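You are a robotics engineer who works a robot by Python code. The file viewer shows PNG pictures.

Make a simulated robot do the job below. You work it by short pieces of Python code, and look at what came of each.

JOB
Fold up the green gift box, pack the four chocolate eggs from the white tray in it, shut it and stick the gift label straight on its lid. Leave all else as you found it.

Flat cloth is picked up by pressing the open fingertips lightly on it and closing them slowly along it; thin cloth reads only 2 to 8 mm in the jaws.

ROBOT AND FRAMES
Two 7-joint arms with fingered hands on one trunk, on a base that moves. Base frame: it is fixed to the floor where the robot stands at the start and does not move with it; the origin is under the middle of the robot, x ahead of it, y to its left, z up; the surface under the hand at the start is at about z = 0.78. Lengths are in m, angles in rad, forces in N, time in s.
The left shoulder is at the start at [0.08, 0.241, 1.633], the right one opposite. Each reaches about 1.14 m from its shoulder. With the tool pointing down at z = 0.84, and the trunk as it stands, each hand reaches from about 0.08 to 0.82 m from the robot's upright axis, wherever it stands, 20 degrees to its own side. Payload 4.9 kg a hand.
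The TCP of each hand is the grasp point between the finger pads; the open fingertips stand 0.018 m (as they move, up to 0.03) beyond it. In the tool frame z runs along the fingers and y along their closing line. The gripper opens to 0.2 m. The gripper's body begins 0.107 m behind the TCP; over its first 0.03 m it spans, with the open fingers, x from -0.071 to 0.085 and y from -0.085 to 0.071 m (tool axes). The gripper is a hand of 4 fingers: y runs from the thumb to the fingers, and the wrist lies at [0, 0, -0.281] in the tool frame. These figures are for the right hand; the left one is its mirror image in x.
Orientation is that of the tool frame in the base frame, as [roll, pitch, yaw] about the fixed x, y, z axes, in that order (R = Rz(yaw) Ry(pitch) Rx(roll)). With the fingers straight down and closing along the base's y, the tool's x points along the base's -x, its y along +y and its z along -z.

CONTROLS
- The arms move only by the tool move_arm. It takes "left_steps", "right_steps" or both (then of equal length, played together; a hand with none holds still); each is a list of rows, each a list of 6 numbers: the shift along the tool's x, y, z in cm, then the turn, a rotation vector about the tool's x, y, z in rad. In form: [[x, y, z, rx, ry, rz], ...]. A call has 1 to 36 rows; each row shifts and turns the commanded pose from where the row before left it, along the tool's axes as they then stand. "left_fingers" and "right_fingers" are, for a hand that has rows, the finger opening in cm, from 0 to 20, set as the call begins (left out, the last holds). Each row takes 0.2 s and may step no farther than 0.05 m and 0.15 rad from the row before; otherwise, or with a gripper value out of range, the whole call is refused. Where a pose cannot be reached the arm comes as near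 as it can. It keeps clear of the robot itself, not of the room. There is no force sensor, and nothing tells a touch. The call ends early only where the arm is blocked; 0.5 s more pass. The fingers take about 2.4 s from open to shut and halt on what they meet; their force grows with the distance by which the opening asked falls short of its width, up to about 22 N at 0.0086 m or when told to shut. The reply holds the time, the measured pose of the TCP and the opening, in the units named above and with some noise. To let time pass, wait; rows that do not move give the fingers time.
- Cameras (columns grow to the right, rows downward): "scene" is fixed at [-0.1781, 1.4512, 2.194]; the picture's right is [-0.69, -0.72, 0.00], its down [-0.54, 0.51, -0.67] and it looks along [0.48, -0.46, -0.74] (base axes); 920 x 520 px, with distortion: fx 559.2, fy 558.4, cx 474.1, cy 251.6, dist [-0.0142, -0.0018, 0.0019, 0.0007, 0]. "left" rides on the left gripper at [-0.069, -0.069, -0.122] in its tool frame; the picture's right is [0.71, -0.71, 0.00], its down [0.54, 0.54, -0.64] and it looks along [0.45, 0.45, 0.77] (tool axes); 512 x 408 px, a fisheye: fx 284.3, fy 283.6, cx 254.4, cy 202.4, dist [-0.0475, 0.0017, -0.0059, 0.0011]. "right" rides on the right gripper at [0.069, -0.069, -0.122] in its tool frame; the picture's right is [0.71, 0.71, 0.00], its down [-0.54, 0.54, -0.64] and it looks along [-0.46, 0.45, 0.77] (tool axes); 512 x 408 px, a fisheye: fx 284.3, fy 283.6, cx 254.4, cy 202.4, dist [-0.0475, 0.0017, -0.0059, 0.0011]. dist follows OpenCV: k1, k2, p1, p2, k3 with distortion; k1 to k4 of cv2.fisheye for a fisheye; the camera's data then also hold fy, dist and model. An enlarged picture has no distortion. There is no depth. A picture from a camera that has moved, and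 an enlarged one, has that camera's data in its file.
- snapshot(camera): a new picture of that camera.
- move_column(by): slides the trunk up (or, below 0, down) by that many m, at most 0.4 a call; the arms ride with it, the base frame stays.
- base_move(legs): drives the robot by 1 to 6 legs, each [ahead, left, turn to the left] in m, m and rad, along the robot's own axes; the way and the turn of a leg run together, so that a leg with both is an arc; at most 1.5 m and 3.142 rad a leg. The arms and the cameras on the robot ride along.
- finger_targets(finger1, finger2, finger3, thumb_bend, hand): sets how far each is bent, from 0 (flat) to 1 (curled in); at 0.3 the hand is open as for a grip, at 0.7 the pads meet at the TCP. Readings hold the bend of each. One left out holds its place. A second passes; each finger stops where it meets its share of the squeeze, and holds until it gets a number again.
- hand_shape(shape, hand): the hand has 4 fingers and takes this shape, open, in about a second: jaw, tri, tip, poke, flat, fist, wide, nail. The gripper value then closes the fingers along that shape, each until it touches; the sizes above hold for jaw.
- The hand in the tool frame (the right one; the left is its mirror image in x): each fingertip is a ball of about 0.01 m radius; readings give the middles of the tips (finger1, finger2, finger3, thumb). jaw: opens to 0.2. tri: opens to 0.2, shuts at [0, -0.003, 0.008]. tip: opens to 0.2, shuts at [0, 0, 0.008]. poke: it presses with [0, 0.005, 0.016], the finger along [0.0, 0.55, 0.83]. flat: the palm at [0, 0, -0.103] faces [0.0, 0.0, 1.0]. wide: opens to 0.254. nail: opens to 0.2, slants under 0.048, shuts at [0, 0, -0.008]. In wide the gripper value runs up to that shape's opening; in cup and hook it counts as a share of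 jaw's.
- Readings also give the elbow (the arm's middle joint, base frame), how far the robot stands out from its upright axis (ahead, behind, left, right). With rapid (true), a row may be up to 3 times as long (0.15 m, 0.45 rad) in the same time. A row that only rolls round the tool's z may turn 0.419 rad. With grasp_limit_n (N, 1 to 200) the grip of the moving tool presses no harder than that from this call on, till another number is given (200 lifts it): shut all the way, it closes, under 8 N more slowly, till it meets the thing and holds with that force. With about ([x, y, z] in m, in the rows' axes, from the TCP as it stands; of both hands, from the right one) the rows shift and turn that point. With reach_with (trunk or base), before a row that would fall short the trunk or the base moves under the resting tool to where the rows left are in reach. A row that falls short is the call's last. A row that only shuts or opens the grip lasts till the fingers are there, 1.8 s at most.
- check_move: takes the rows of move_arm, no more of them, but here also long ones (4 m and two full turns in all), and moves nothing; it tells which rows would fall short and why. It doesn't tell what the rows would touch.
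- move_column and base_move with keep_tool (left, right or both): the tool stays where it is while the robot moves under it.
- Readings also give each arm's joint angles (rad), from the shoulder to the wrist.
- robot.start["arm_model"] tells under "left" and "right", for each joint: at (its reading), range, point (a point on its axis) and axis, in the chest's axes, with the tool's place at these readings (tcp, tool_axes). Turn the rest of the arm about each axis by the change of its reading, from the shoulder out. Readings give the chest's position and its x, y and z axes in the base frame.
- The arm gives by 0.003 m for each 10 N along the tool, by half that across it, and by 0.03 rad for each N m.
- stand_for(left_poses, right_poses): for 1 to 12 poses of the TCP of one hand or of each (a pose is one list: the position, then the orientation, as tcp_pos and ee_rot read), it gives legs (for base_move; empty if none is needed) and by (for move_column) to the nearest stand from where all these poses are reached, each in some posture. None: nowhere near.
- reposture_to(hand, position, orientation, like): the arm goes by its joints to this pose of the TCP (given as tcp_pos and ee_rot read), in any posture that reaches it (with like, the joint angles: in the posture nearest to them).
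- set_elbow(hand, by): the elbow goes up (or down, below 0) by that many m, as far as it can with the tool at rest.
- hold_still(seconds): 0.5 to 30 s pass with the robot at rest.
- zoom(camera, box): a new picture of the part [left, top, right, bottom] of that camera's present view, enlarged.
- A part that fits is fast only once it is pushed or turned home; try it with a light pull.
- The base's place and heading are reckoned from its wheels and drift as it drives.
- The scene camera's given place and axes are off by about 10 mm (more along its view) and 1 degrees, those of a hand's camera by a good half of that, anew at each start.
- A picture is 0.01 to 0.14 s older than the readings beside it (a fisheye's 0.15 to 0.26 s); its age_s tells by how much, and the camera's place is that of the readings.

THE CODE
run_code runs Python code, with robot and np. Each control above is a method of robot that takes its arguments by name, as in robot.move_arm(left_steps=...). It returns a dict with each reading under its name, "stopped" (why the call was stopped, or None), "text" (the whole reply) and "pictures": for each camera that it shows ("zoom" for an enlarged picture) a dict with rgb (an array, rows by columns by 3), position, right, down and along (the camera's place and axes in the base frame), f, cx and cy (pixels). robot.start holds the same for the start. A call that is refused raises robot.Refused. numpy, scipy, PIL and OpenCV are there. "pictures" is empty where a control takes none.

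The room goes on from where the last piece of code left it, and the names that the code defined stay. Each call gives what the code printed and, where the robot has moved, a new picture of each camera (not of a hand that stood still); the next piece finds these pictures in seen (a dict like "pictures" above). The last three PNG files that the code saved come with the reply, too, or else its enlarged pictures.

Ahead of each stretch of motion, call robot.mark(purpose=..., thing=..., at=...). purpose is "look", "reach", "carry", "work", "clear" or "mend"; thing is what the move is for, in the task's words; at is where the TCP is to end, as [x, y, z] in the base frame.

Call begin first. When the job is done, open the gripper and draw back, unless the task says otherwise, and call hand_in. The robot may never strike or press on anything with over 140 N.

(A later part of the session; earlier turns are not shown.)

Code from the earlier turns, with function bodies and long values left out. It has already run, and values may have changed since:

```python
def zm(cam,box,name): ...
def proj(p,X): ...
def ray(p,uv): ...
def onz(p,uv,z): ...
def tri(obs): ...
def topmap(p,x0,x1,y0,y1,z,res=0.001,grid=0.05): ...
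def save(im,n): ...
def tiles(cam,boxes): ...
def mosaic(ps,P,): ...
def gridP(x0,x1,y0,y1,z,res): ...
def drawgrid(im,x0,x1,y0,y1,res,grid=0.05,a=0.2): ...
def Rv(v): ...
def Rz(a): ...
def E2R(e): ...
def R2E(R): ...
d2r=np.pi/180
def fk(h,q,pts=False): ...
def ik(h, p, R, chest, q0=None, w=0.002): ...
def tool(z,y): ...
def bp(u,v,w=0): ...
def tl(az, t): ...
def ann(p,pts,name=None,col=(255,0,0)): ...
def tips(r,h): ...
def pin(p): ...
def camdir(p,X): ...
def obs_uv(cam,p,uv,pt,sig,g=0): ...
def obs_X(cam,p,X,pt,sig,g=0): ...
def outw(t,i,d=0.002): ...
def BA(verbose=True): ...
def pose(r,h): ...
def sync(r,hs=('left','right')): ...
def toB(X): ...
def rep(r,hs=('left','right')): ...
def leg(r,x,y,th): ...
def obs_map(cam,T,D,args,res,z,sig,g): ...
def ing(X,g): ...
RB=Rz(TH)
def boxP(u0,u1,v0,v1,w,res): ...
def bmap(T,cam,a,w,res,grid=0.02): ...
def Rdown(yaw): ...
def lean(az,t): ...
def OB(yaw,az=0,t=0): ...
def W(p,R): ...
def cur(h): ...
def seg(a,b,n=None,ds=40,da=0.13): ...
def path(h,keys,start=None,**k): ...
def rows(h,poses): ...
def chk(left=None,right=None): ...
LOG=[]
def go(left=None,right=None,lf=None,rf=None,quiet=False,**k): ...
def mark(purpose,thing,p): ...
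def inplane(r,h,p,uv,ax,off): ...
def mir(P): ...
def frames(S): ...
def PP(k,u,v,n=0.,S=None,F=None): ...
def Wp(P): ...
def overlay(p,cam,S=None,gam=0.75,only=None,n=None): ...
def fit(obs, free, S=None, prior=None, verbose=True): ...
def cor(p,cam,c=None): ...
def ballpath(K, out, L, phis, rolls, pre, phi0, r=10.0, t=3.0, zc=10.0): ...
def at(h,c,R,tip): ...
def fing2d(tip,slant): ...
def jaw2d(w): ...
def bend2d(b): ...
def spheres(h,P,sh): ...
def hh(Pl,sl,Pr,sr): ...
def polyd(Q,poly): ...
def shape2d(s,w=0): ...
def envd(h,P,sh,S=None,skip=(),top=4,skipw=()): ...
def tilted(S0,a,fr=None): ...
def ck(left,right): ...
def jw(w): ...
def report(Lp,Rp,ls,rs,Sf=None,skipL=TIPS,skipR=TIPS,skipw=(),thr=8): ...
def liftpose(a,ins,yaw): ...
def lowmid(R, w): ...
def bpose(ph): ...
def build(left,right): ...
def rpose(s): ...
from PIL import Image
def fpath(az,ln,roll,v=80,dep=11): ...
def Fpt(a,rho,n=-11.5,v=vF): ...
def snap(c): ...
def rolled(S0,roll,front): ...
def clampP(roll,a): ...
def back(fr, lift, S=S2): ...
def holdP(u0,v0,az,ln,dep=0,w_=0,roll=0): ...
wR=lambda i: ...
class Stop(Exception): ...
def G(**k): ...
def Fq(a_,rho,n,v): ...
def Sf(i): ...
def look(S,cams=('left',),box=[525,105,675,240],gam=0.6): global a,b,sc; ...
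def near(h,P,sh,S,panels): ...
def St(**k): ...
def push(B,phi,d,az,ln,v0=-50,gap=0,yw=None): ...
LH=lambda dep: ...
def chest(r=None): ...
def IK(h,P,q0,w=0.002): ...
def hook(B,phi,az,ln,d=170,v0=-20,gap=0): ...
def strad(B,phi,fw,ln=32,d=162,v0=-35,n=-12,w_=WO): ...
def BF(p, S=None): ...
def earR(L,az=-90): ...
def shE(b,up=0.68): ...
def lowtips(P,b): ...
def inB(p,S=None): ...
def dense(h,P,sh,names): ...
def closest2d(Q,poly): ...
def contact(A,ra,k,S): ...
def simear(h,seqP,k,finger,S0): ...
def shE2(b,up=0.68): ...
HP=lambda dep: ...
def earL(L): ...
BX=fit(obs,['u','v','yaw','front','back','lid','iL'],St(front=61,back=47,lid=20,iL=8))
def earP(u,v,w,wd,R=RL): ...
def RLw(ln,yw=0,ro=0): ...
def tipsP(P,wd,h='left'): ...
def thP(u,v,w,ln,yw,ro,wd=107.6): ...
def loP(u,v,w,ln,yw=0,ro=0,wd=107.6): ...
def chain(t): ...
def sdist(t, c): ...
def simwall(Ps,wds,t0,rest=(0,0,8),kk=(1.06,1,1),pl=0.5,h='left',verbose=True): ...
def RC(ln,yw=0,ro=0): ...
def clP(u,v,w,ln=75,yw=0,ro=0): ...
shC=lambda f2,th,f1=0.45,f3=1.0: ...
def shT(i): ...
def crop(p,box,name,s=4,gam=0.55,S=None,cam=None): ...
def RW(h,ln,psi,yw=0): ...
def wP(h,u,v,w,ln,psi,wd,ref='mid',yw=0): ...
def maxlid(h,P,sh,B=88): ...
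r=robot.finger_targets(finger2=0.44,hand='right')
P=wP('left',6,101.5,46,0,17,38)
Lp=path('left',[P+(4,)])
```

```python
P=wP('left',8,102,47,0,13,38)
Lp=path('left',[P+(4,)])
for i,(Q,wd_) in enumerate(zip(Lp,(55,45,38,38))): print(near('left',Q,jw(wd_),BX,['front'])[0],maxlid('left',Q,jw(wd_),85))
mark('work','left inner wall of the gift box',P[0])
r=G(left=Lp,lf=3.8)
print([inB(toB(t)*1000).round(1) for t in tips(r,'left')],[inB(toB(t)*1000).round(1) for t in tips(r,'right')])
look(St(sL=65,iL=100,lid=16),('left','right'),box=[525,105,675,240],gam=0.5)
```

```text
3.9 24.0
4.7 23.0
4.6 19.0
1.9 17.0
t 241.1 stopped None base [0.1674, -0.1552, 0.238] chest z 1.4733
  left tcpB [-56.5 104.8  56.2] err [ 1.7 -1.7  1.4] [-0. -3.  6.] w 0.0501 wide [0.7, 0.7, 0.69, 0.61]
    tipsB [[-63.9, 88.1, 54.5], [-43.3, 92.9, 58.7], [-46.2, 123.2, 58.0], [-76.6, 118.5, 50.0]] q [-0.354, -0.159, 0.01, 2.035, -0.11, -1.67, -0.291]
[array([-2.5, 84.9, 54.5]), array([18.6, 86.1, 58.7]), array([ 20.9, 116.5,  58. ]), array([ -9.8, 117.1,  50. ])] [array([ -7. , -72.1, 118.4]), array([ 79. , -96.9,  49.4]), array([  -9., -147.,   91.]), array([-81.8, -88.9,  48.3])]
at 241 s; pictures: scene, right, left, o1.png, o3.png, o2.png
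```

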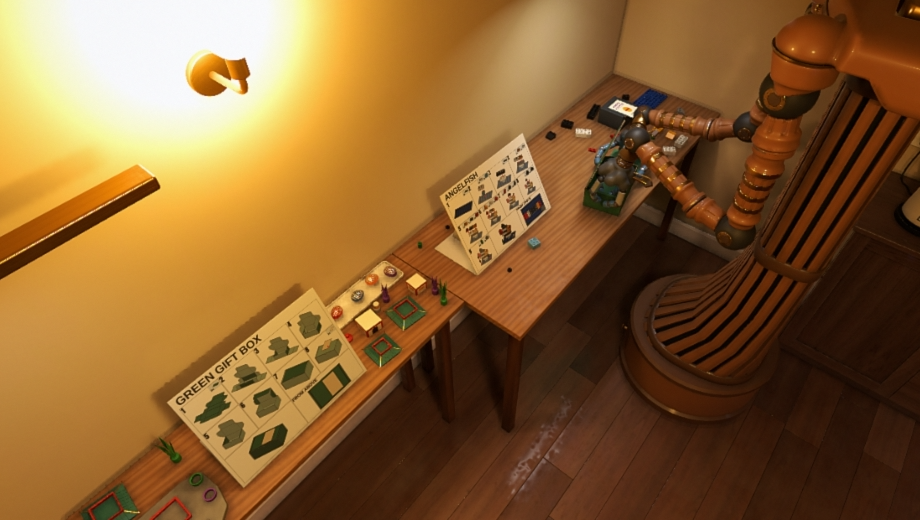

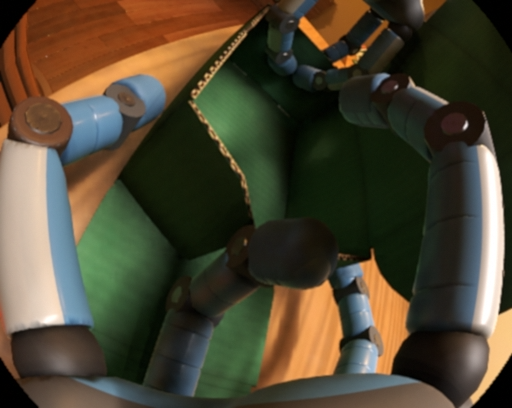

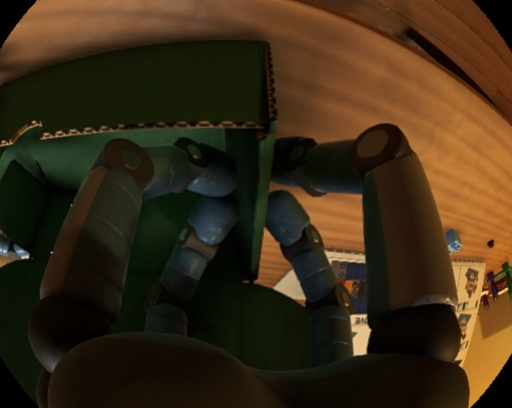

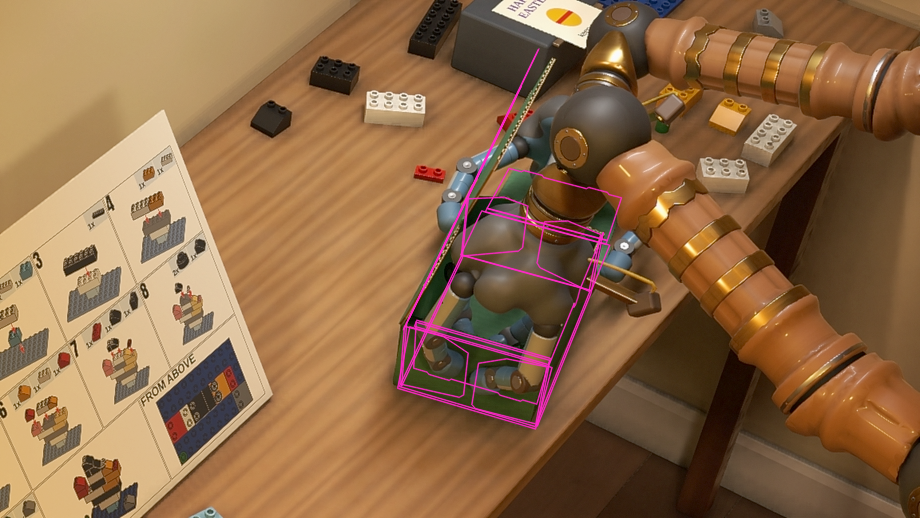

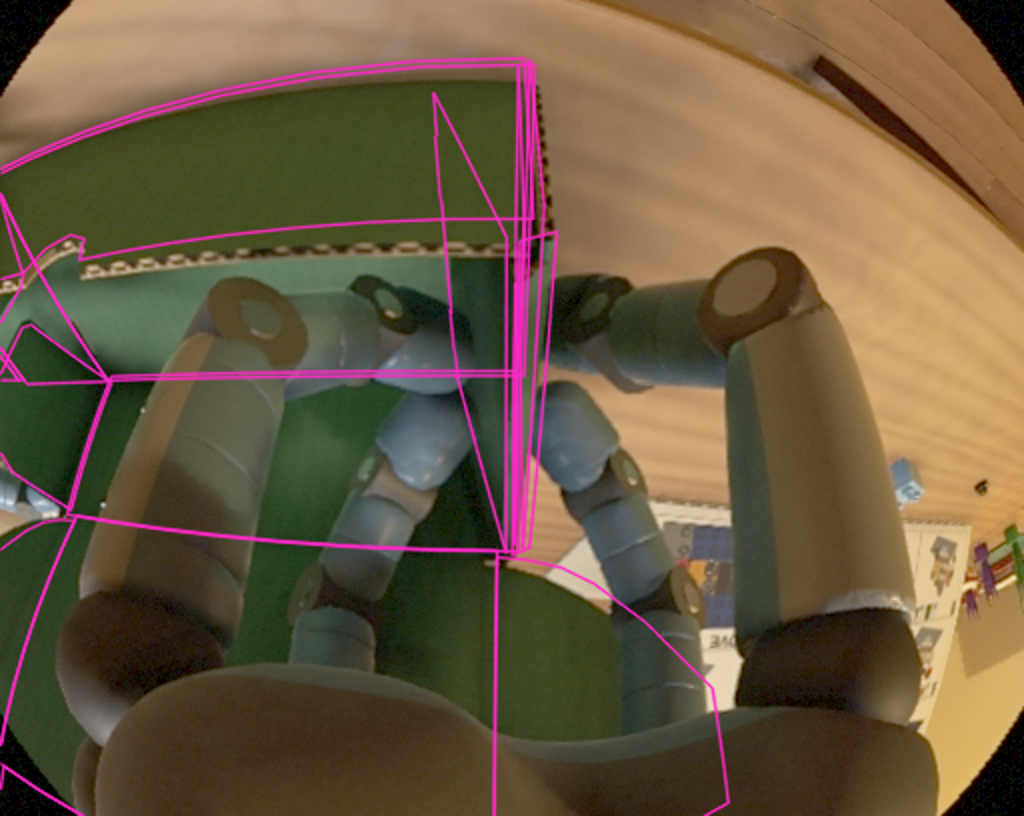

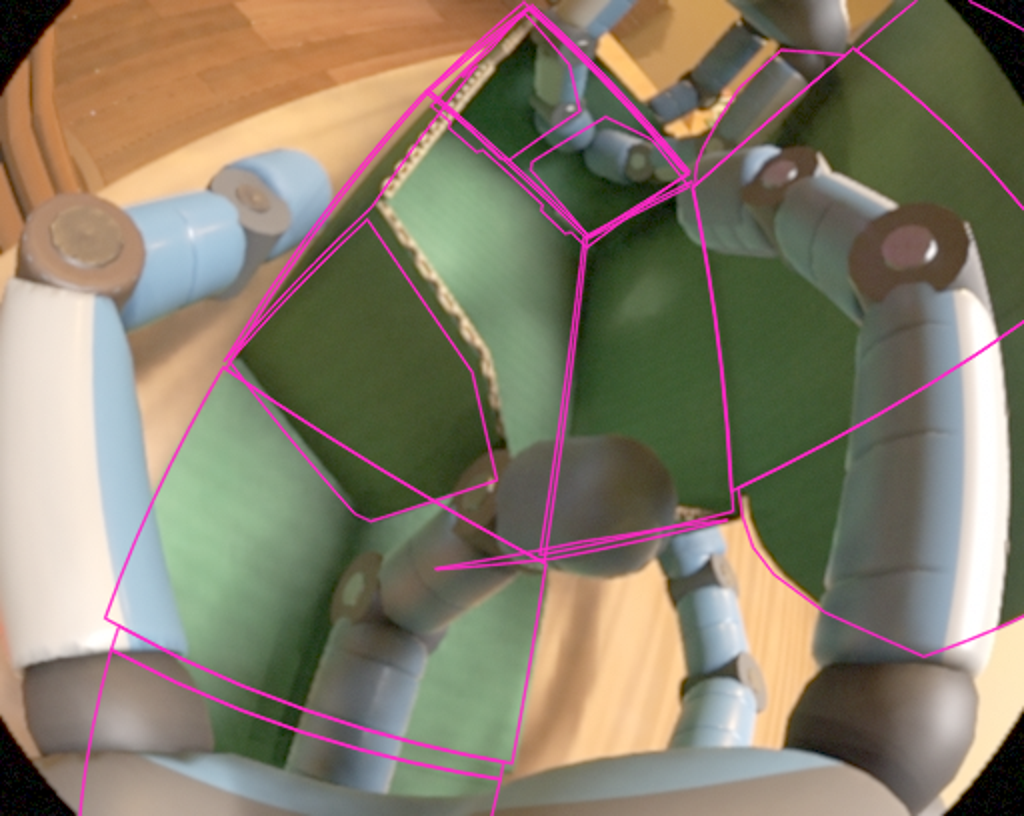

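```python
print(r['text'][:1200])
def zg(cam,box,name,gam=0.45):
    z=zm(cam,box,name); Image.fromarray((255*(z['rgb']/255.)**gam).astype(np.uint8)).save(name); return z
z1=zg('right',[205,0,355,130],'x.png')
z2=zg('left',[200,20,320,300],'y.png')
z3=zg('scene',[580,175,635,220],'z.png',0.6)
```

```text
t: 241.1
left_tcp_pos: [0.624, 0.0848, 0.8352]
left_ee_rot: [2.977, -0.161, 1.207]
left_grip_width: 0.0501
left_shape: wide
left_bend: [0.7, 0.7, 0.69, 0.61]
left_fingertips: [[-0.018, 0.0034, -0.0007], [-0.002, 0.0178, 0.0001], [0.0211, -0.002, 0.0013], [-0.0008, -0.025, 0.0021]]
left_joint angles: [-0.354, -0.159, 0.01, 2.035, -0.11, -1.67, -0.291]
left_elbow: [0.1561, 0.1033, 1.0247]
right_tcp_pos: [0.6882, -0.1042, 0.8301]
right_ee_rot: [3.127, -1.311, 1.953]
right_grip_width: 0.089
right_shape: fingers
right_bend: [0.45, 0.4, 1.0, 0.44]
right_fingertips: [[0.0719, -0.0004, 0.0087], [-0.0007, 0.0861, 0.0054], [0.0262, 0.0, -0.0567], [-0.0005, -0.0749, 0.008]]
right_joint angles: [0.815, 0.134, -0.714, 1.246, 1.346, -1.752, -0.29]
right_elbow: [0.3885, -0.3943, 1.0342]
left joints allow a turn about the tool's z of: [2.793, -3.316]
trunk travel left (down, up): [-0.492, 0.348]
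robot x, y, heading: [0.1674, -0.1552, 0.238]
stands out: [0.639, 0.3, 0.341, 0.397]
chest position: [0.17, -0.1524, 1.4733]
chest axes: [[0.9724, 0.2332, -0.0025], [-0.2332, 0.9724, 0.0005], [0.0025, 0.0001, 1.0]]
at 241 s; pictures: x.png, y.png, z.png
```

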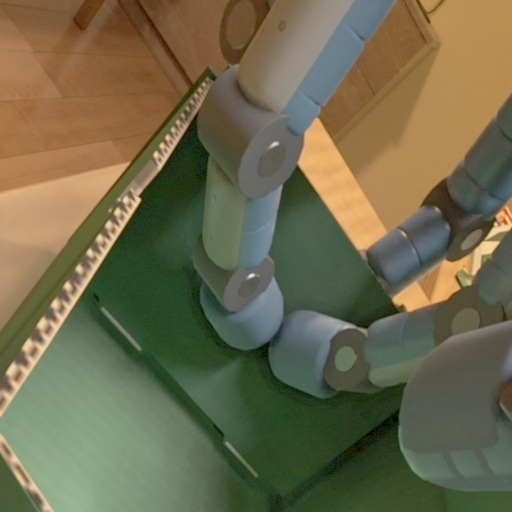

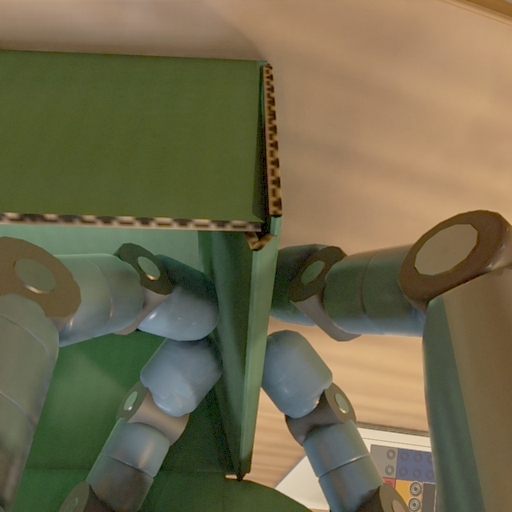

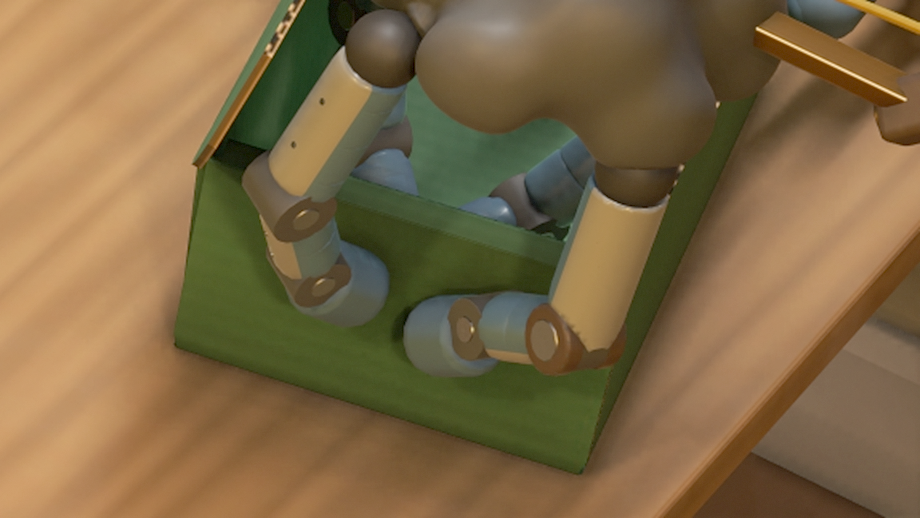

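```python
p,R=cur('left'); Rb=Rz(BX['yaw']*d2r)
Lp=[(p+Rb@np.array([0,1.5,0]),R),(p+Rb@np.array([0,2.5,0]),R),(p+Rb@np.array([0,2.5,-2.5]),R),(p+Rb@np.array([0,2.5,-5]),R)]
mark('work','tabs of the left wall',Lp[-1][0])
r=G(left=Lp,lf=0)
print([inB(toB(t)*1000).round(1) for t in tips(r,'left')],[inB(toB(t)*1000).round(1) for t in tips(r,'right')]); print(r['text'][-300:])
z1=zg('right',[215,20,315,125],'x.png')
z2=zg('left',[200,20,320,300],'y.png')
z3=zg('scene',[580,175,635,220],'z.png',0.6)
```

```text
t 242.6 stopped None base [0.1674, -0.1553, 0.238] chest z 1.4741
  left tcpB [-57.  107.   53.2] err [ 1.6 -1.9  3.4] [-1. -5.  2.] w 0.0483 wide [0.71, 0.71, 0.7, 0.61]
    tipsB [[-64.3, 92.8, 51.3], [-45.3, 96.2, 57.2], [-49.5, 122.3, 54.9], [-74.9, 119.9, 49.6]] q [-0.351, -0.162, 0.014, 2.028, -0.108, -1.658, -0.298]
[array([-2.1, 89.6, 51.3]), array([17.2, 89.7, 57.2]), array([ 17.5, 116.1,  54.9]), array([ -7.9, 118.1,  49.6])] [array([ -7.3, -72.2, 118.4]), array([ 78.6, -97.1,  49.4]), array([  -9.6, -147.1,   90.8]), array([-77.4, -88.7,  49.8])]
bout the tool's z of: [2.793, -3.316]
trunk travel left (down, up): [-0.492, 0.348]
robot x, y, heading: [0.1674, -0.1553, 0.238]
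stands out: [0.639, 0.3, 0.34, 0.397]
chest position: [0.1693, -0.1539, 1.4741]
chest axes: [[0.9725, 0.2331, -0.0018], [-0.2331, 0.9725, 0.0006], [0.0019, -0.0002, 1.0]]
at 243 s; pictures: scene, left, x.png, y.png, z.png
```

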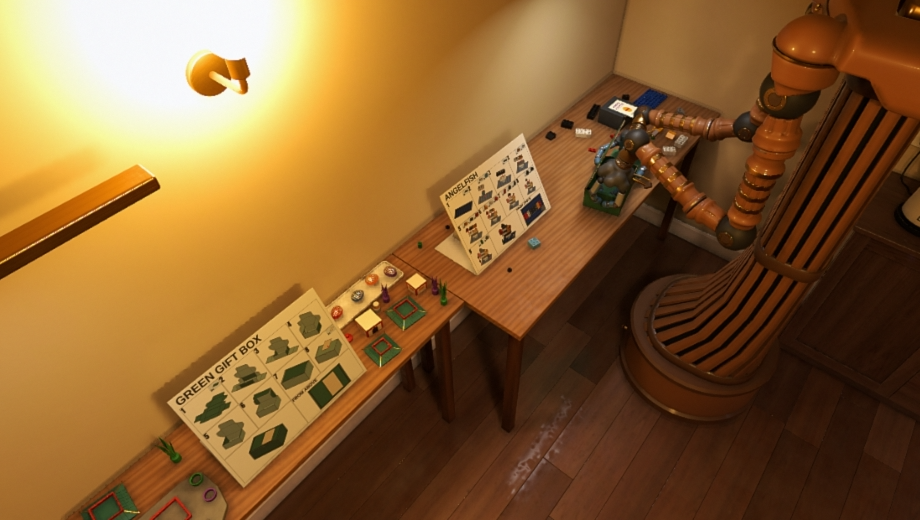

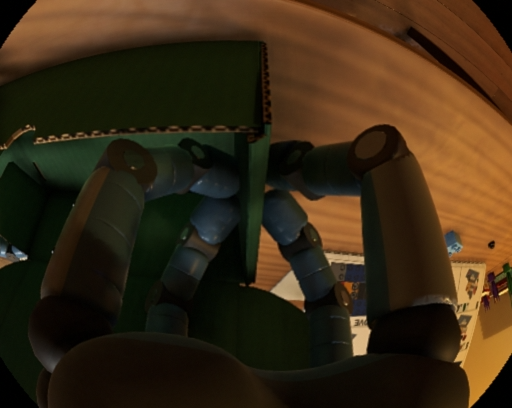

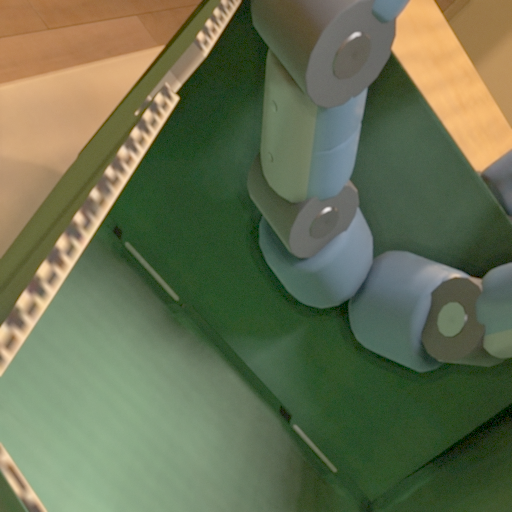

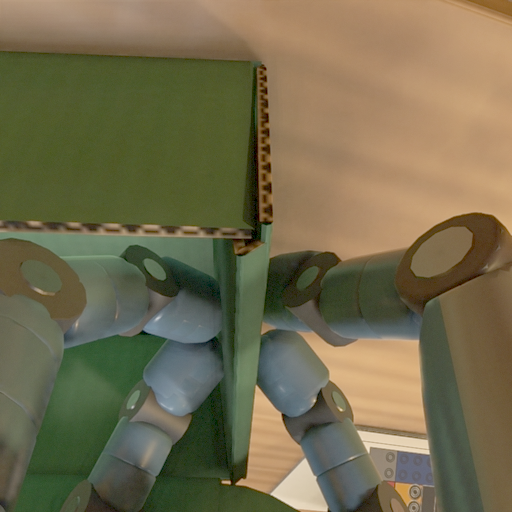

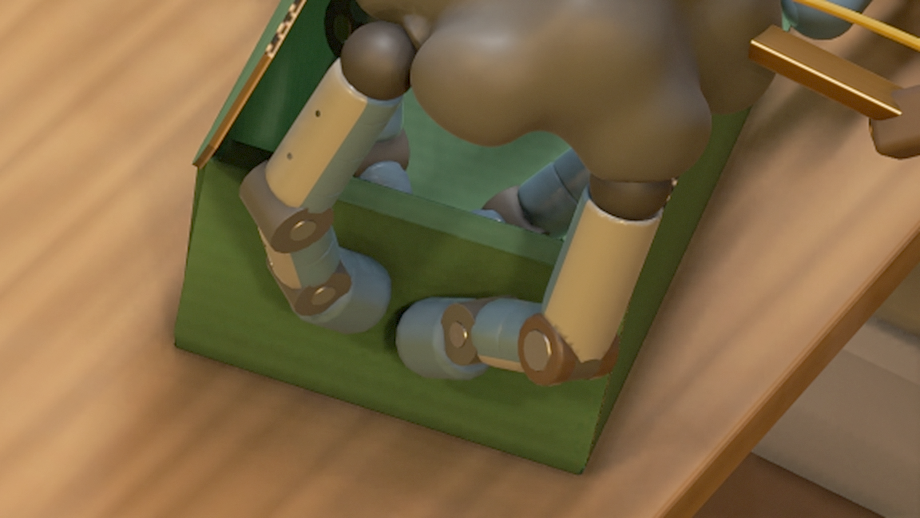

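```python
print(r['text'][:520]); print([k for k in r.keys()])
print(set(k for x in LOG for k in x.keys())-set(r.keys()))
z1=zg('right',[230,55,300,125],'x.png',0.4)
```

```text
t: 242.6
left_tcp_pos: [0.623, 0.0869, 0.8322]
left_ee_rot: [2.975, -0.162, 1.203]
left_grip_width: 0.0483
left_shape: wide
left_bend: [0.71, 0.71, 0.7, 0.61]
left_fingertips: [[-0.016, 0.0021, -0.0003], [-0.0017, 0.0163, -0.0016], [0.0169, -0.0025, 0.0006], [0.0, -0.0223, 0.0]]
left_joint angles: [-0.351, -0.162, 0.014, 2.028, -0.108, -1.658, -0.298]
left_elbow: [0.156, 0.105, 1.0256]
right_tcp_pos: [0.6878, -0.1043, 0.8301]
right_ee_rot: [3.126, -1.314, 1.951]
right_grip_width: 0.0851
right_shape: fingers
right_b
['stopped', 'text', 't', 'left_tcp_pos', 'left_ee_rot', 'left_grip_width', 'left_shape', 'left_bend', 'left_fingertips', 'left_joint angles', 'left_elbow', 'right_tcp_pos', 'right_ee_rot', 'right_grip_width', 'right_shape', 'right_bend', 'right_fingertips', 'right_joint angles', 'right_elbow', "left joints allow a turn about the tool's z of", 'trunk travel left (down, up)', 'robot x, y, heading', 'stands out', 'chest position', 'chest axes', 'pictures']
{"right joints allow a turn about the tool's z of", 'stopped in row 18 (right hand)'}
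at 243 s; pictures: x.png
```

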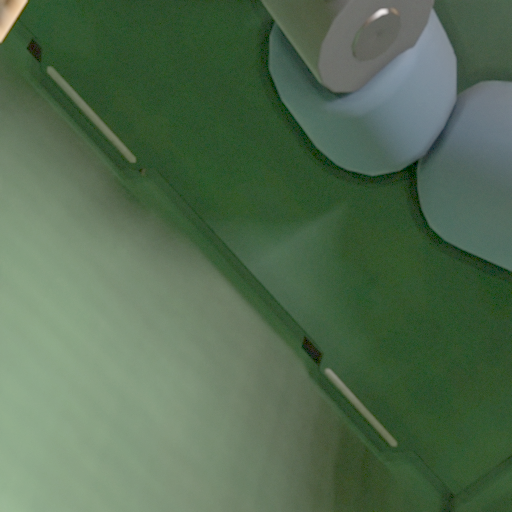

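```python
b=snap('left'); a=snap('right')
obs=[('left',z2,(262,66),'oL',(-67.5,108,0)),('left',z2,(266,222),'oL',(-67.5,186.5,0)),('scene',z3,(176,346),'oL',(67.5,108,-1.5)),('scene',z3,(582,472),'oL',(-67.5,108,-1.5)),('right',a,(240/2,358/2),'base',(-67.5,-108,0)),('left',z2,(250,235),'front',(-143.5,105,0)),('right',a,(385/2,205/2),'front',(-143.5,-105,0)),('right',a,(742/2,515/2),'back',(144.5,-105,0)),('scene',z3,(203,165),'back',(144.5,105,0))]
S1=fit(obs,['u','v','yaw','oL','front','back'],BX)
BX.update({k:S1[k] for k in ('u','v','yaw','front','back','oL')}); BX.update(sL=55,iL=122,lid=19)
look(BX,('left','right'),box=[525,105,675,240],gam=0.5)
print([inB(toB(t)*1000).round(1) for t in tips(r,'left')],[inB(toB(t)*1000).round(1) for t in tips(r,'right')],inB(cur('left')[0]))
for u in (2,6,10):
  for psi in (7,10,13):
    P=wP('left',u,104,30,0,psi,46); print(u,psi,near('left',P,jw(46),BX,['front'])[0],near('left',P,jw(20),BX,['front'])[0],maxlid('left',P,jw(46),86))
```

```text
{'u': -42.5, 'v': 6.2, 'yaw': 9.1, 'oL': 91.2, 'front': 91.2, 'back': 87.2} res [1.5 0.8 2.6 1.7 4.3 1.7 0.9 2.3 2.5]
[array([-7.7, 88.9, 51.3]), array([11.6, 89.3, 57.2]), array([ 11.6, 115.7,  54.9]), array([-13.8, 117.4,  49.6])] [array([-10.8, -72.9, 118.4]), array([ 75.4, -96.6,  49.4]), array([ -12.1, -147.8,   90.8]), array([-80.7, -90.3,  49.8])] [  0.42369361 103.96362088  49.79496052]
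2 7 -5.1 3.0 12.0
2 10 -7.8 0.5 16.0
2 13 -10.1 -1.9 20.0
6 7 -1.2 7.0 10.0
6 10 -3.8 4.5 14.0
6 13 -6.1 2.1 18.0
10 7 2.8 11.0 8.0
10 10 0.2 8.5 12.0
10 13 -2.1 6.1 16.0
at 243 s; pictures: o1.png, o3.png, o2.png
```

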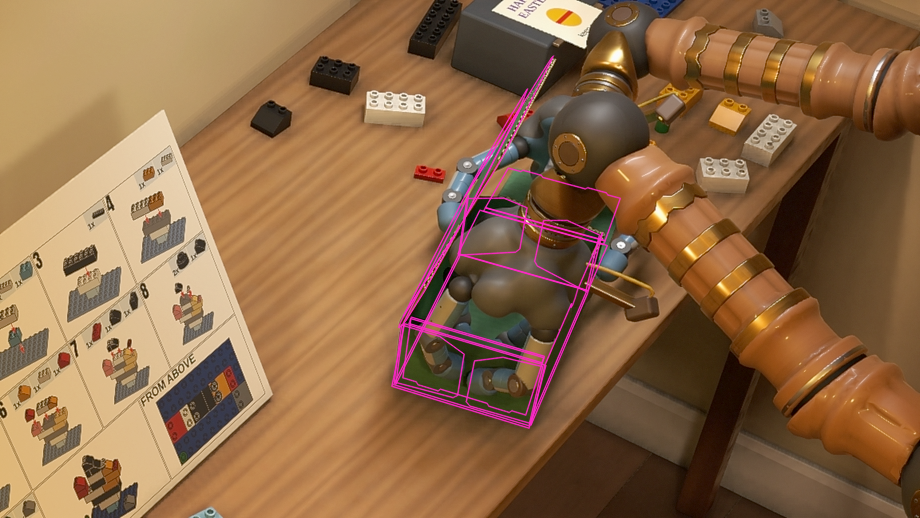

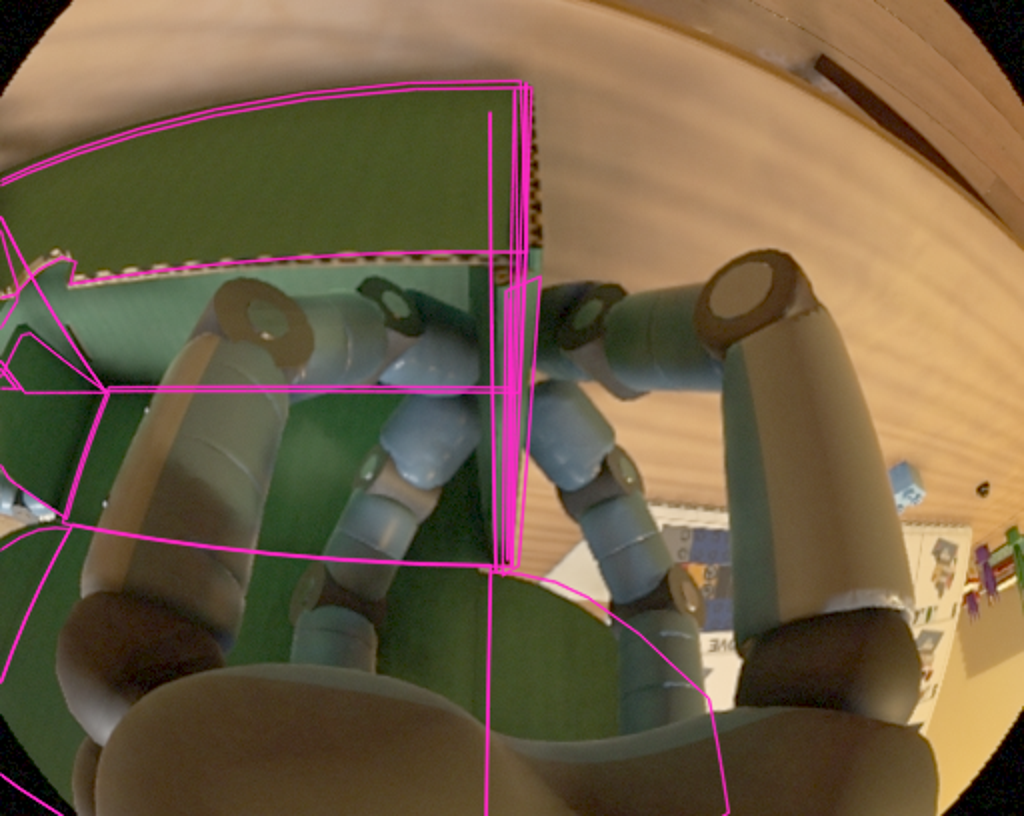

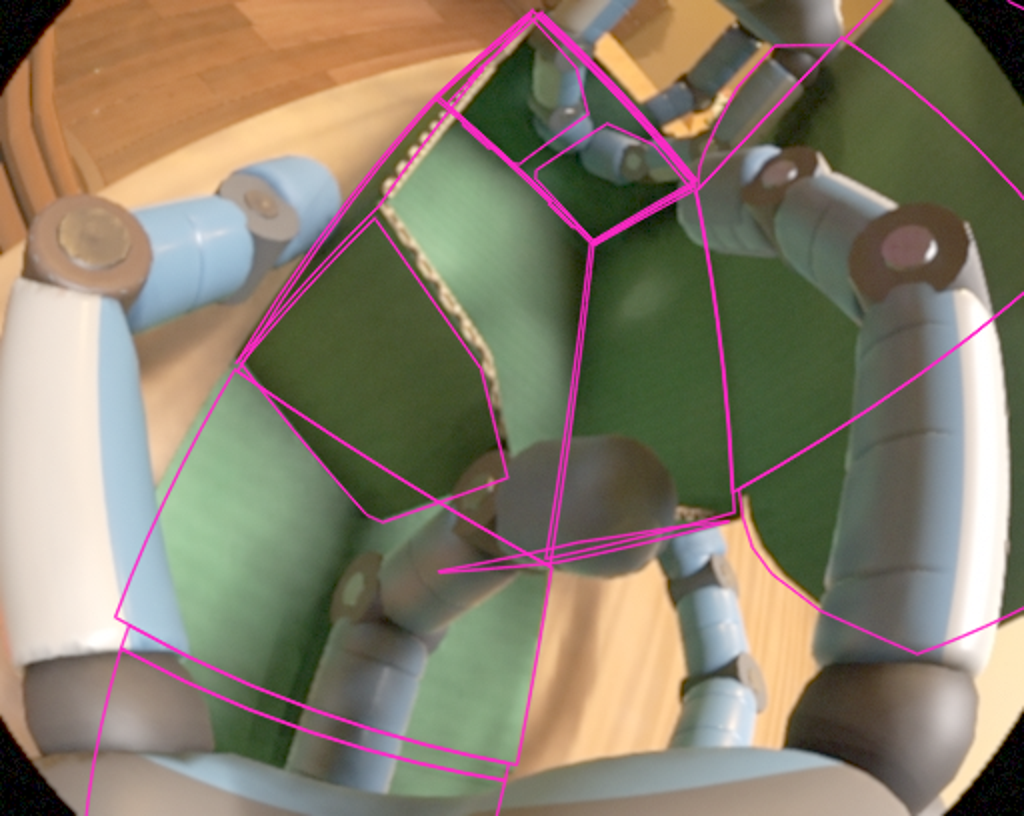

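```python
p,R=cur('left')
P=wP('left',6,104.5,23,0,10,44)
print(inB(P[0]),near('left',P,jw(44),BX,['front'])[0],near('left',P,jw(22),BX,['front'])[0],maxlid('left',P,jw(30),86))
Lp=[(p+np.array([0,0,3.]),R)]+path('left',[P+(4,)],start=(p+np.array([0,0,3.]),R))
mark('work','tabs of the left wall',P[0])
r=G(left=Lp,lf=4.4)
print([inB(toB(t)*1000).round(1) for t in tips(r,'left')],[inB(toB(t)*1000).round(1) for t in tips(r,'right')])
z1=zg('right',[215,20,315,125],'x.png',0.4)
z3=zg('scene',[580,175,635,220],'z.png',0.6)
```

```text
[  4.61081458 104.5         30.87846202] -3.0 3.2 15.0
t 244.1 stopped None base [0.1674, -0.1552, 0.238] chest z 1.4744
  left tcpB [-52.6 107.4  30.7] err [ 2.  -2.6 -0.2] [ 3. -8.  3.] w 0.0443 wide [0.69, 0.69, 0.68, 0.61]
    tipsB [[-60.9, 92.8, 26.4], [-37.8, 95.6, 31.0], [-42.2, 124.6, 31.1], [-70.5, 121.6, 22.8]] q [-0.342, -0.136, 0.024, 1.958, -0.082, -1.656, -0.326]
[array([-4.4, 88.4, 26.4]), array([18.9, 87.5, 31. ]), array([ 19.2, 116.8,  31.1]), array([ -9.3, 118.4,  22.8])] [array([-10.7, -72.9, 118.6]), array([ 71.9, -97.1,  49.2]), array([ -12.1, -147.8,   91.1]), array([-80.1, -89.3,  48.3])]
at 244 s; pictures: scene, left, x.png, z.png
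```

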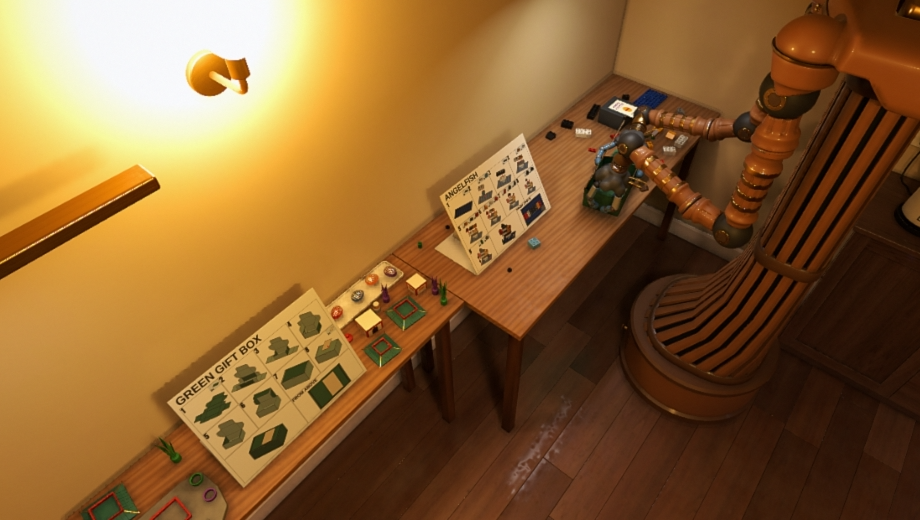

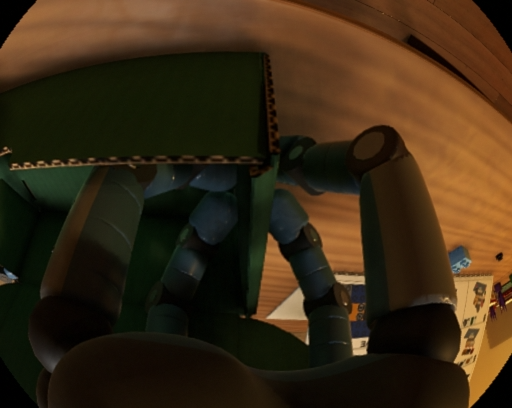

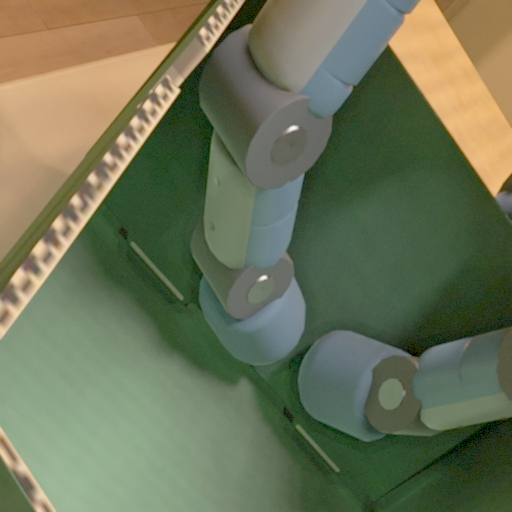

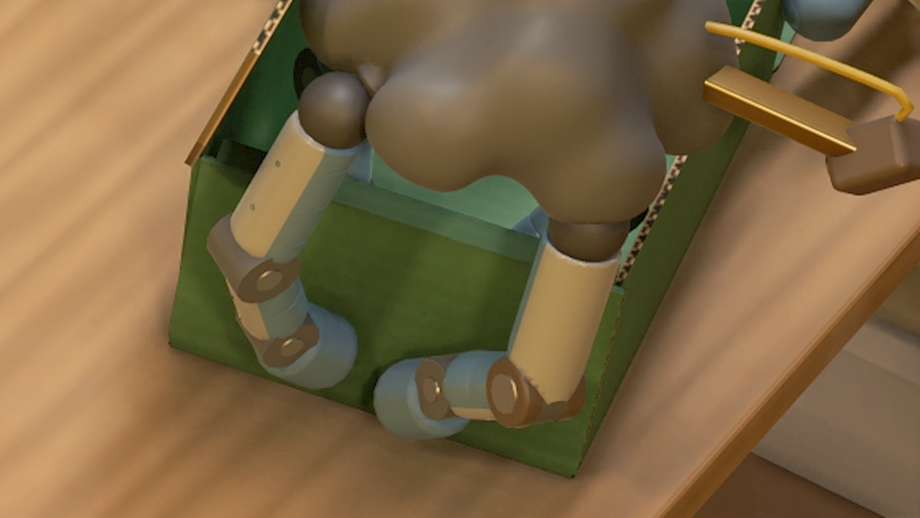

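```python
p,R=cur('left'); Rb=Rz(BX['yaw']*d2r)
Lp=[(p+Rb@np.array([0,1.0,0]),R),(p+Rb@np.array([0,2.0,0]),R),(p+Rb@np.array([0,2.0,-2]),R),(p+Rb@np.array([0,2.0,-4]),R)]
r=G(left=Lp,lf=0)
print([inB(toB(t)*1000).round(1) for t in tips(r,'left')],[inB(toB(t)*1000).round(1) for t in tips(r,'right')])
z1=zg('right',[230,55,300,125],'x.png',0.4)
z2=zg('left',[200,20,320,330],'y.png')
z3=zg('scene',[580,175,635,220],'z.png',0.6)
```

```text
t 245.6 stopped None base [0.1674, -0.1553, 0.238] chest z 1.4744
  left tcpB [-52.6 110.2  26.8] err [ 2.4 -1.9 -0.1] [ 2. -8.  4.] w 0.0371 wide [0.71, 0.71, 0.71, 0.63]
    tipsB [[-58.8, 100.0, 24.0], [-42.0, 100.7, 27.5], [-46.7, 123.1, 27.1], [-66.3, 120.6, 23.0]] q [-0.339, -0.14, 0.028, 1.95, -0.077, -1.646, -0.332]
[array([-1.2, 95.2, 24. ]), array([15.5, 93.2, 27.5]), array([ 14.4, 116.1,  27.1]), array([ -5.3, 116.8,  23. ])] [array([-11.1, -72.7, 118.5]), array([ 73.8, -95.7,  48.5]), array([ -12.2, -147.6,   91.1]), array([-80.6, -90.7,  48.9])]
at 246 s; pictures: scene, left, x.png, y.png, z.png
```

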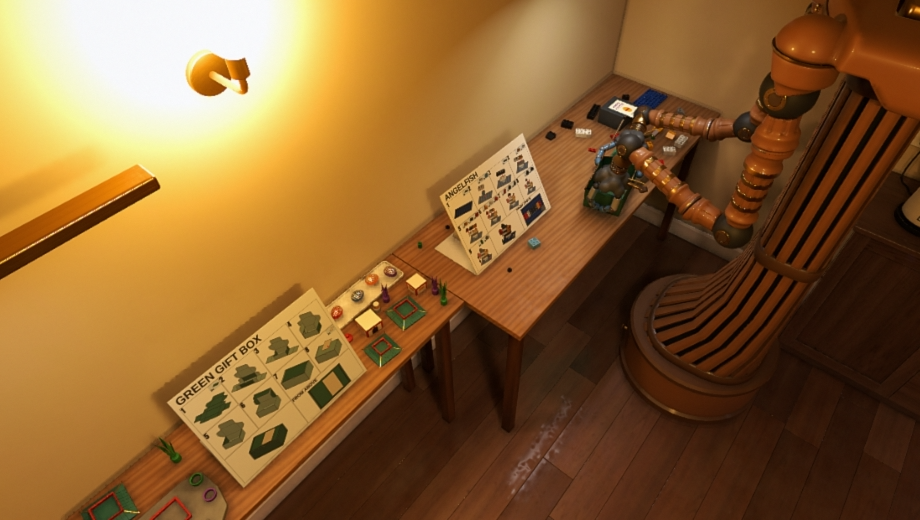

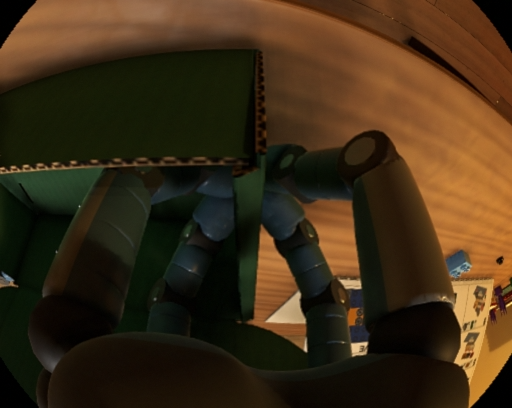

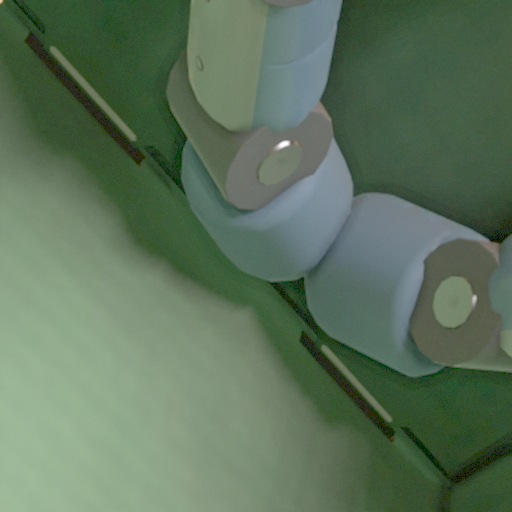

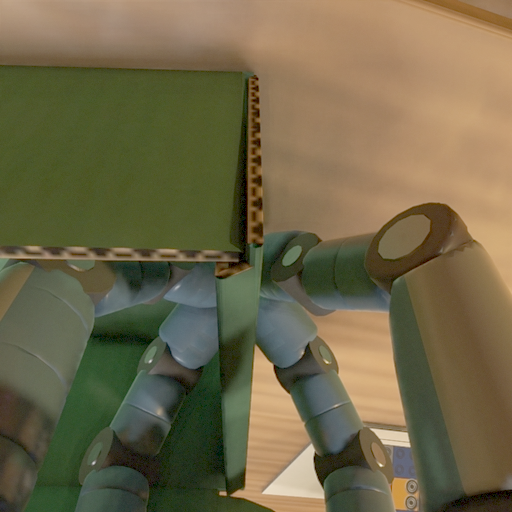

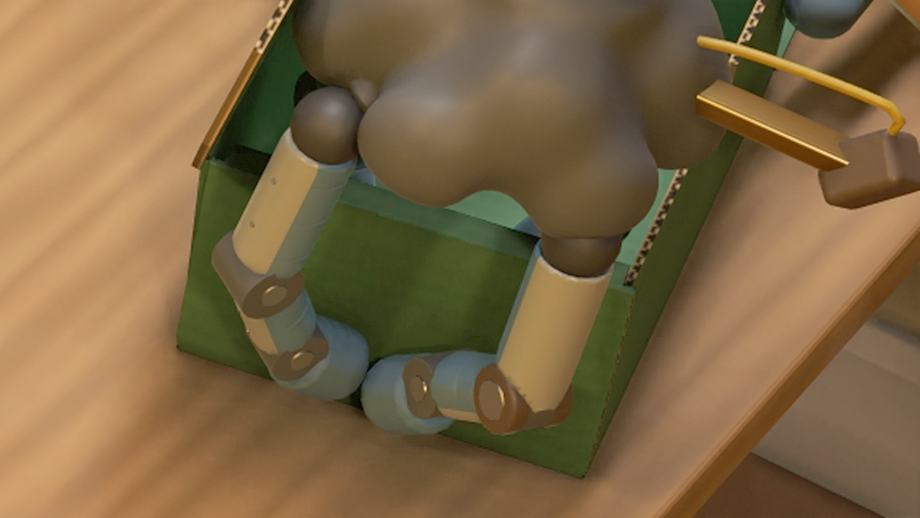

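```python
p,R=cur('left')
Lp=[(p+np.array([0,0,-1.5]),R),(p+np.array([0,0,-3.]),R),(p+np.array([0,0,-3.]),R)]
r=G(left=Lp,grasp_limit_n=12)
print([inB(toB(t)*1000).round(1) for t in tips(r,'left')],[inB(toB(t)*1000).round(1) for t in tips(r,'right')]); print([k for k in r if k not in LOG[-2]])
z1=zg('right',[230,55,300,125],'x.png',0.4)
z2=zg('left',[200,20,320,330],'y.png')
```

```text
t 246.7 stopped None base [0.1673, -0.1553, 0.238] chest z 1.4736
  left tcpB [-53.1 109.   26.3] err [ 1.9 -3.1  2.4] [ 1. -9.  4.] w 0.0389 wide [0.71, 0.71, 0.71, 0.63]
    tipsB [[-59.5, 97.3, 23.1], [-42.5, 99.5, 27.0], [-45.6, 122.3, 27.0], [-68.5, 120.6, 21.7]] q [-0.339, -0.138, 0.026, 1.948, -0.077, -1.644, -0.33]
[array([-2.3, 92.6, 23.1]), array([14.9, 92.1, 27. ]), array([ 15.4, 115.1,  27. ]), array([ -7.4, 117. ,  21.7])] [array([-10.2, -72.7, 119.2]), array([ 74.8, -95.8,  49.2]), array([ -11.3, -147.7,   91.8]), array([-79.7, -90.8,  49.6])]
[]
at 247 s; pictures: scene, x.png, y.png
```

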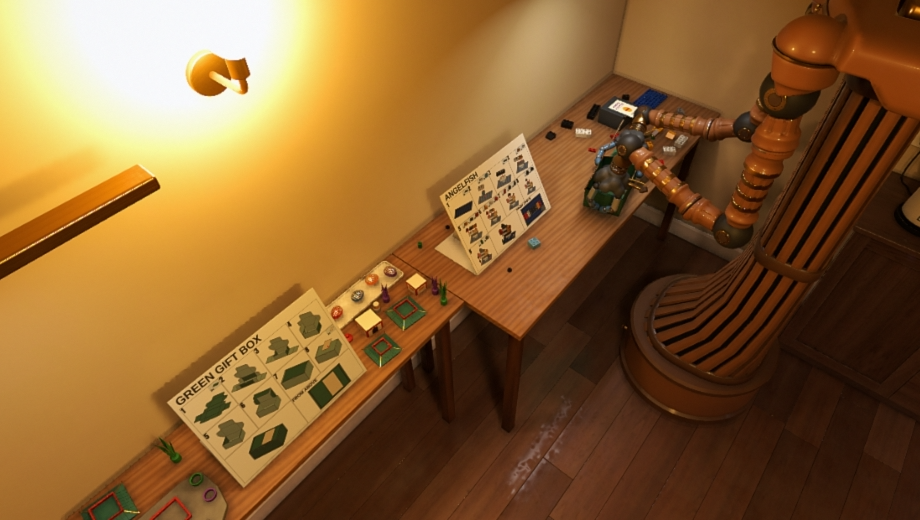

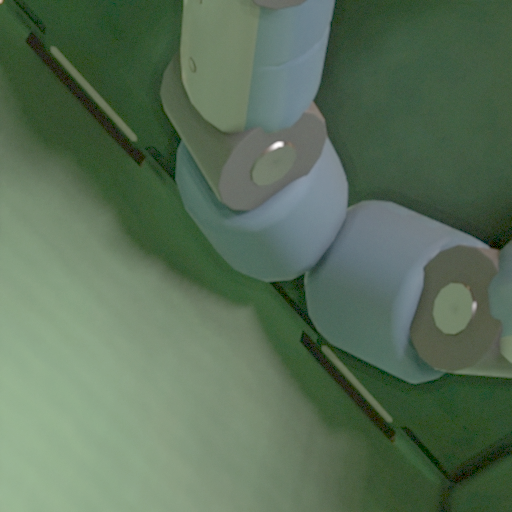

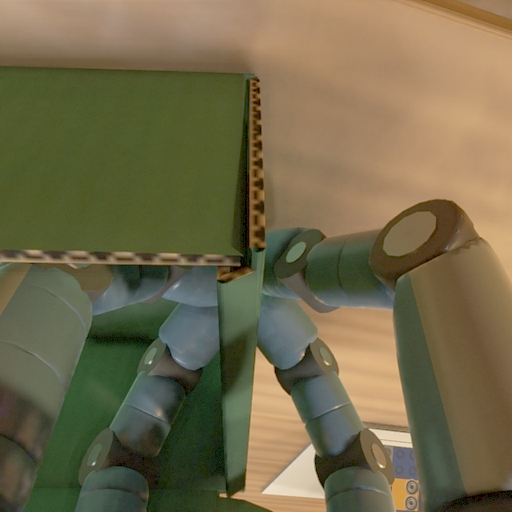

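```python
def onplane(p,cam,uv,w=3.0):
    pc=cor(p,cam); o=toB(pc['position'])*1000; d=RB.T@ray(pc,uv)[0]; return inB(o+d*(w-o[2])/d[2])
def onv(p,cam,uv,v):
    pc=cor(p,cam); o=inB(toB(pc['position'])*1000); d=(RB.T@ray(pc,uv)[0])@Rz(BX['yaw']*d2r); return o+d*(v-o[1])/d[1]
print('cam',inB(toB(cor(z1,'right')['position'])*1000))
for nm,uv in [('s1 near a',(26,42)),('s1 near b',(137,165)),('s1 far a',(35,34)),('s1 far b',(146,157)),('s2 near a',(301,341)),('s2 near b',(390,438)),('s2 far a',(310,333)),('s2 far b',(397,432)),('pale1 a',(51,49)),('pale1 b',(135,139)),('pale2 a',(324,348)),('pale2 b',(389,420)),('edge',(150,147)),('edge2',(405,428)),('corner',(453,482))]:
    print(nm,onplane(z1,'right',uv).round(1))
za=zg('right',[228,53,258,83],'x.png',0.35)
zb=zg('right',[266,96,300,128],'y.png',0.35)
```

```text
cam [ -75.77895609 -193.75407421  146.81904121]
s1 near a [-47.8 104.8   3. ]
s1 near b [-20.6 103.8   3. ]
s1 far a [-47.1 109.5   3. ]
s1 far b [-19.6 108.6   3. ]
s2 near a [ 23.7 103.8   3. ]
s2 near b [ 50.4 103.3   3. ]
s2 far a [ 25.3 108.9   3. ]
s2 far b [ 52.  107.4   3. ]
pale1 a [-43.5 110.1   3. ]
pale1 b [-22.8 110.3   3. ]
pale2 a [ 29.4 109.    3. ]
pale2 b [ 49.3 108.4   3. ]
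edge [-19.6 112.6   3. ]
edge2 [ 54.  111.3   3. ]
corner [ 69.7 110.6   3. ]
at 247 s; pictures: x.png, y.png
```

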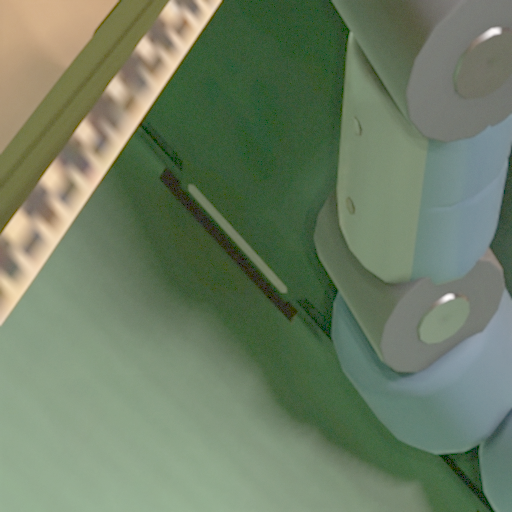

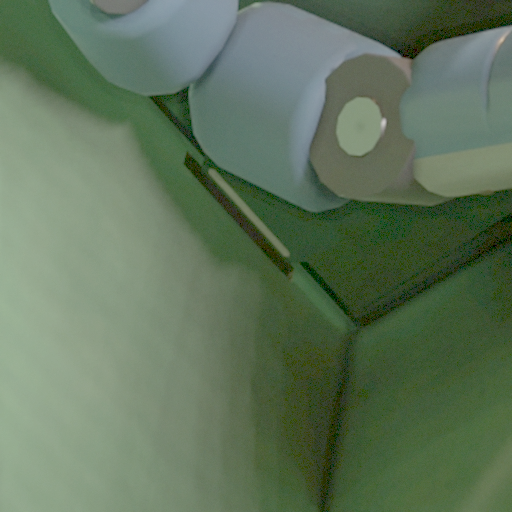

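```python
p,R=cur('left')
Lp=[(p+np.array([0,0,-d]),R) for d in (1,3,5,7)]
r=G(left=Lp,grasp_limit_n=200)
print([inB(toB(t)*1000).round(1) for t in tips(r,'left')],[inB(toB(t)*1000).round(1) for t in tips(r,'right')]); print([k for k in r if k not in LOG[-2]])
z1=zg('right',[230,55,300,125],'x.png',0.4)
z2=zg('left',[200,20,320,330],'y.png')
```

```text
t 248.0 stopped None base [0.1673, -0.1552, 0.238] chest z 1.4736
  left tcpB [-52.8 109.   23.3] err [ 2.1 -3.   6.4] [ 0. -8. -1.] w 0.0387 wide [0.72, 0.72, 0.71, 0.63]
    tipsB [[-58.8, 97.0, 22.0], [-43.8, 99.8, 24.8], [-47.5, 122.2, 24.2], [-66.8, 120.3, 20.5]] q [-0.337, -0.138, 0.028, 1.941, -0.077, -1.637, -0.332]
[array([-1.6, 92.2, 22. ]), array([13.7, 92.6, 24.8]), array([ 13.6, 115.3,  24.2]), array([ -5.8, 116.5,  20.5])] [array([-10.3, -72.7, 119.2]), array([ 74.7, -95.7,  49.2]), array([ -11.4, -147.6,   91.8]), array([-79.7, -90.7,  49.6])]
[]
at 248 s; pictures: scene, x.png, y.png
```

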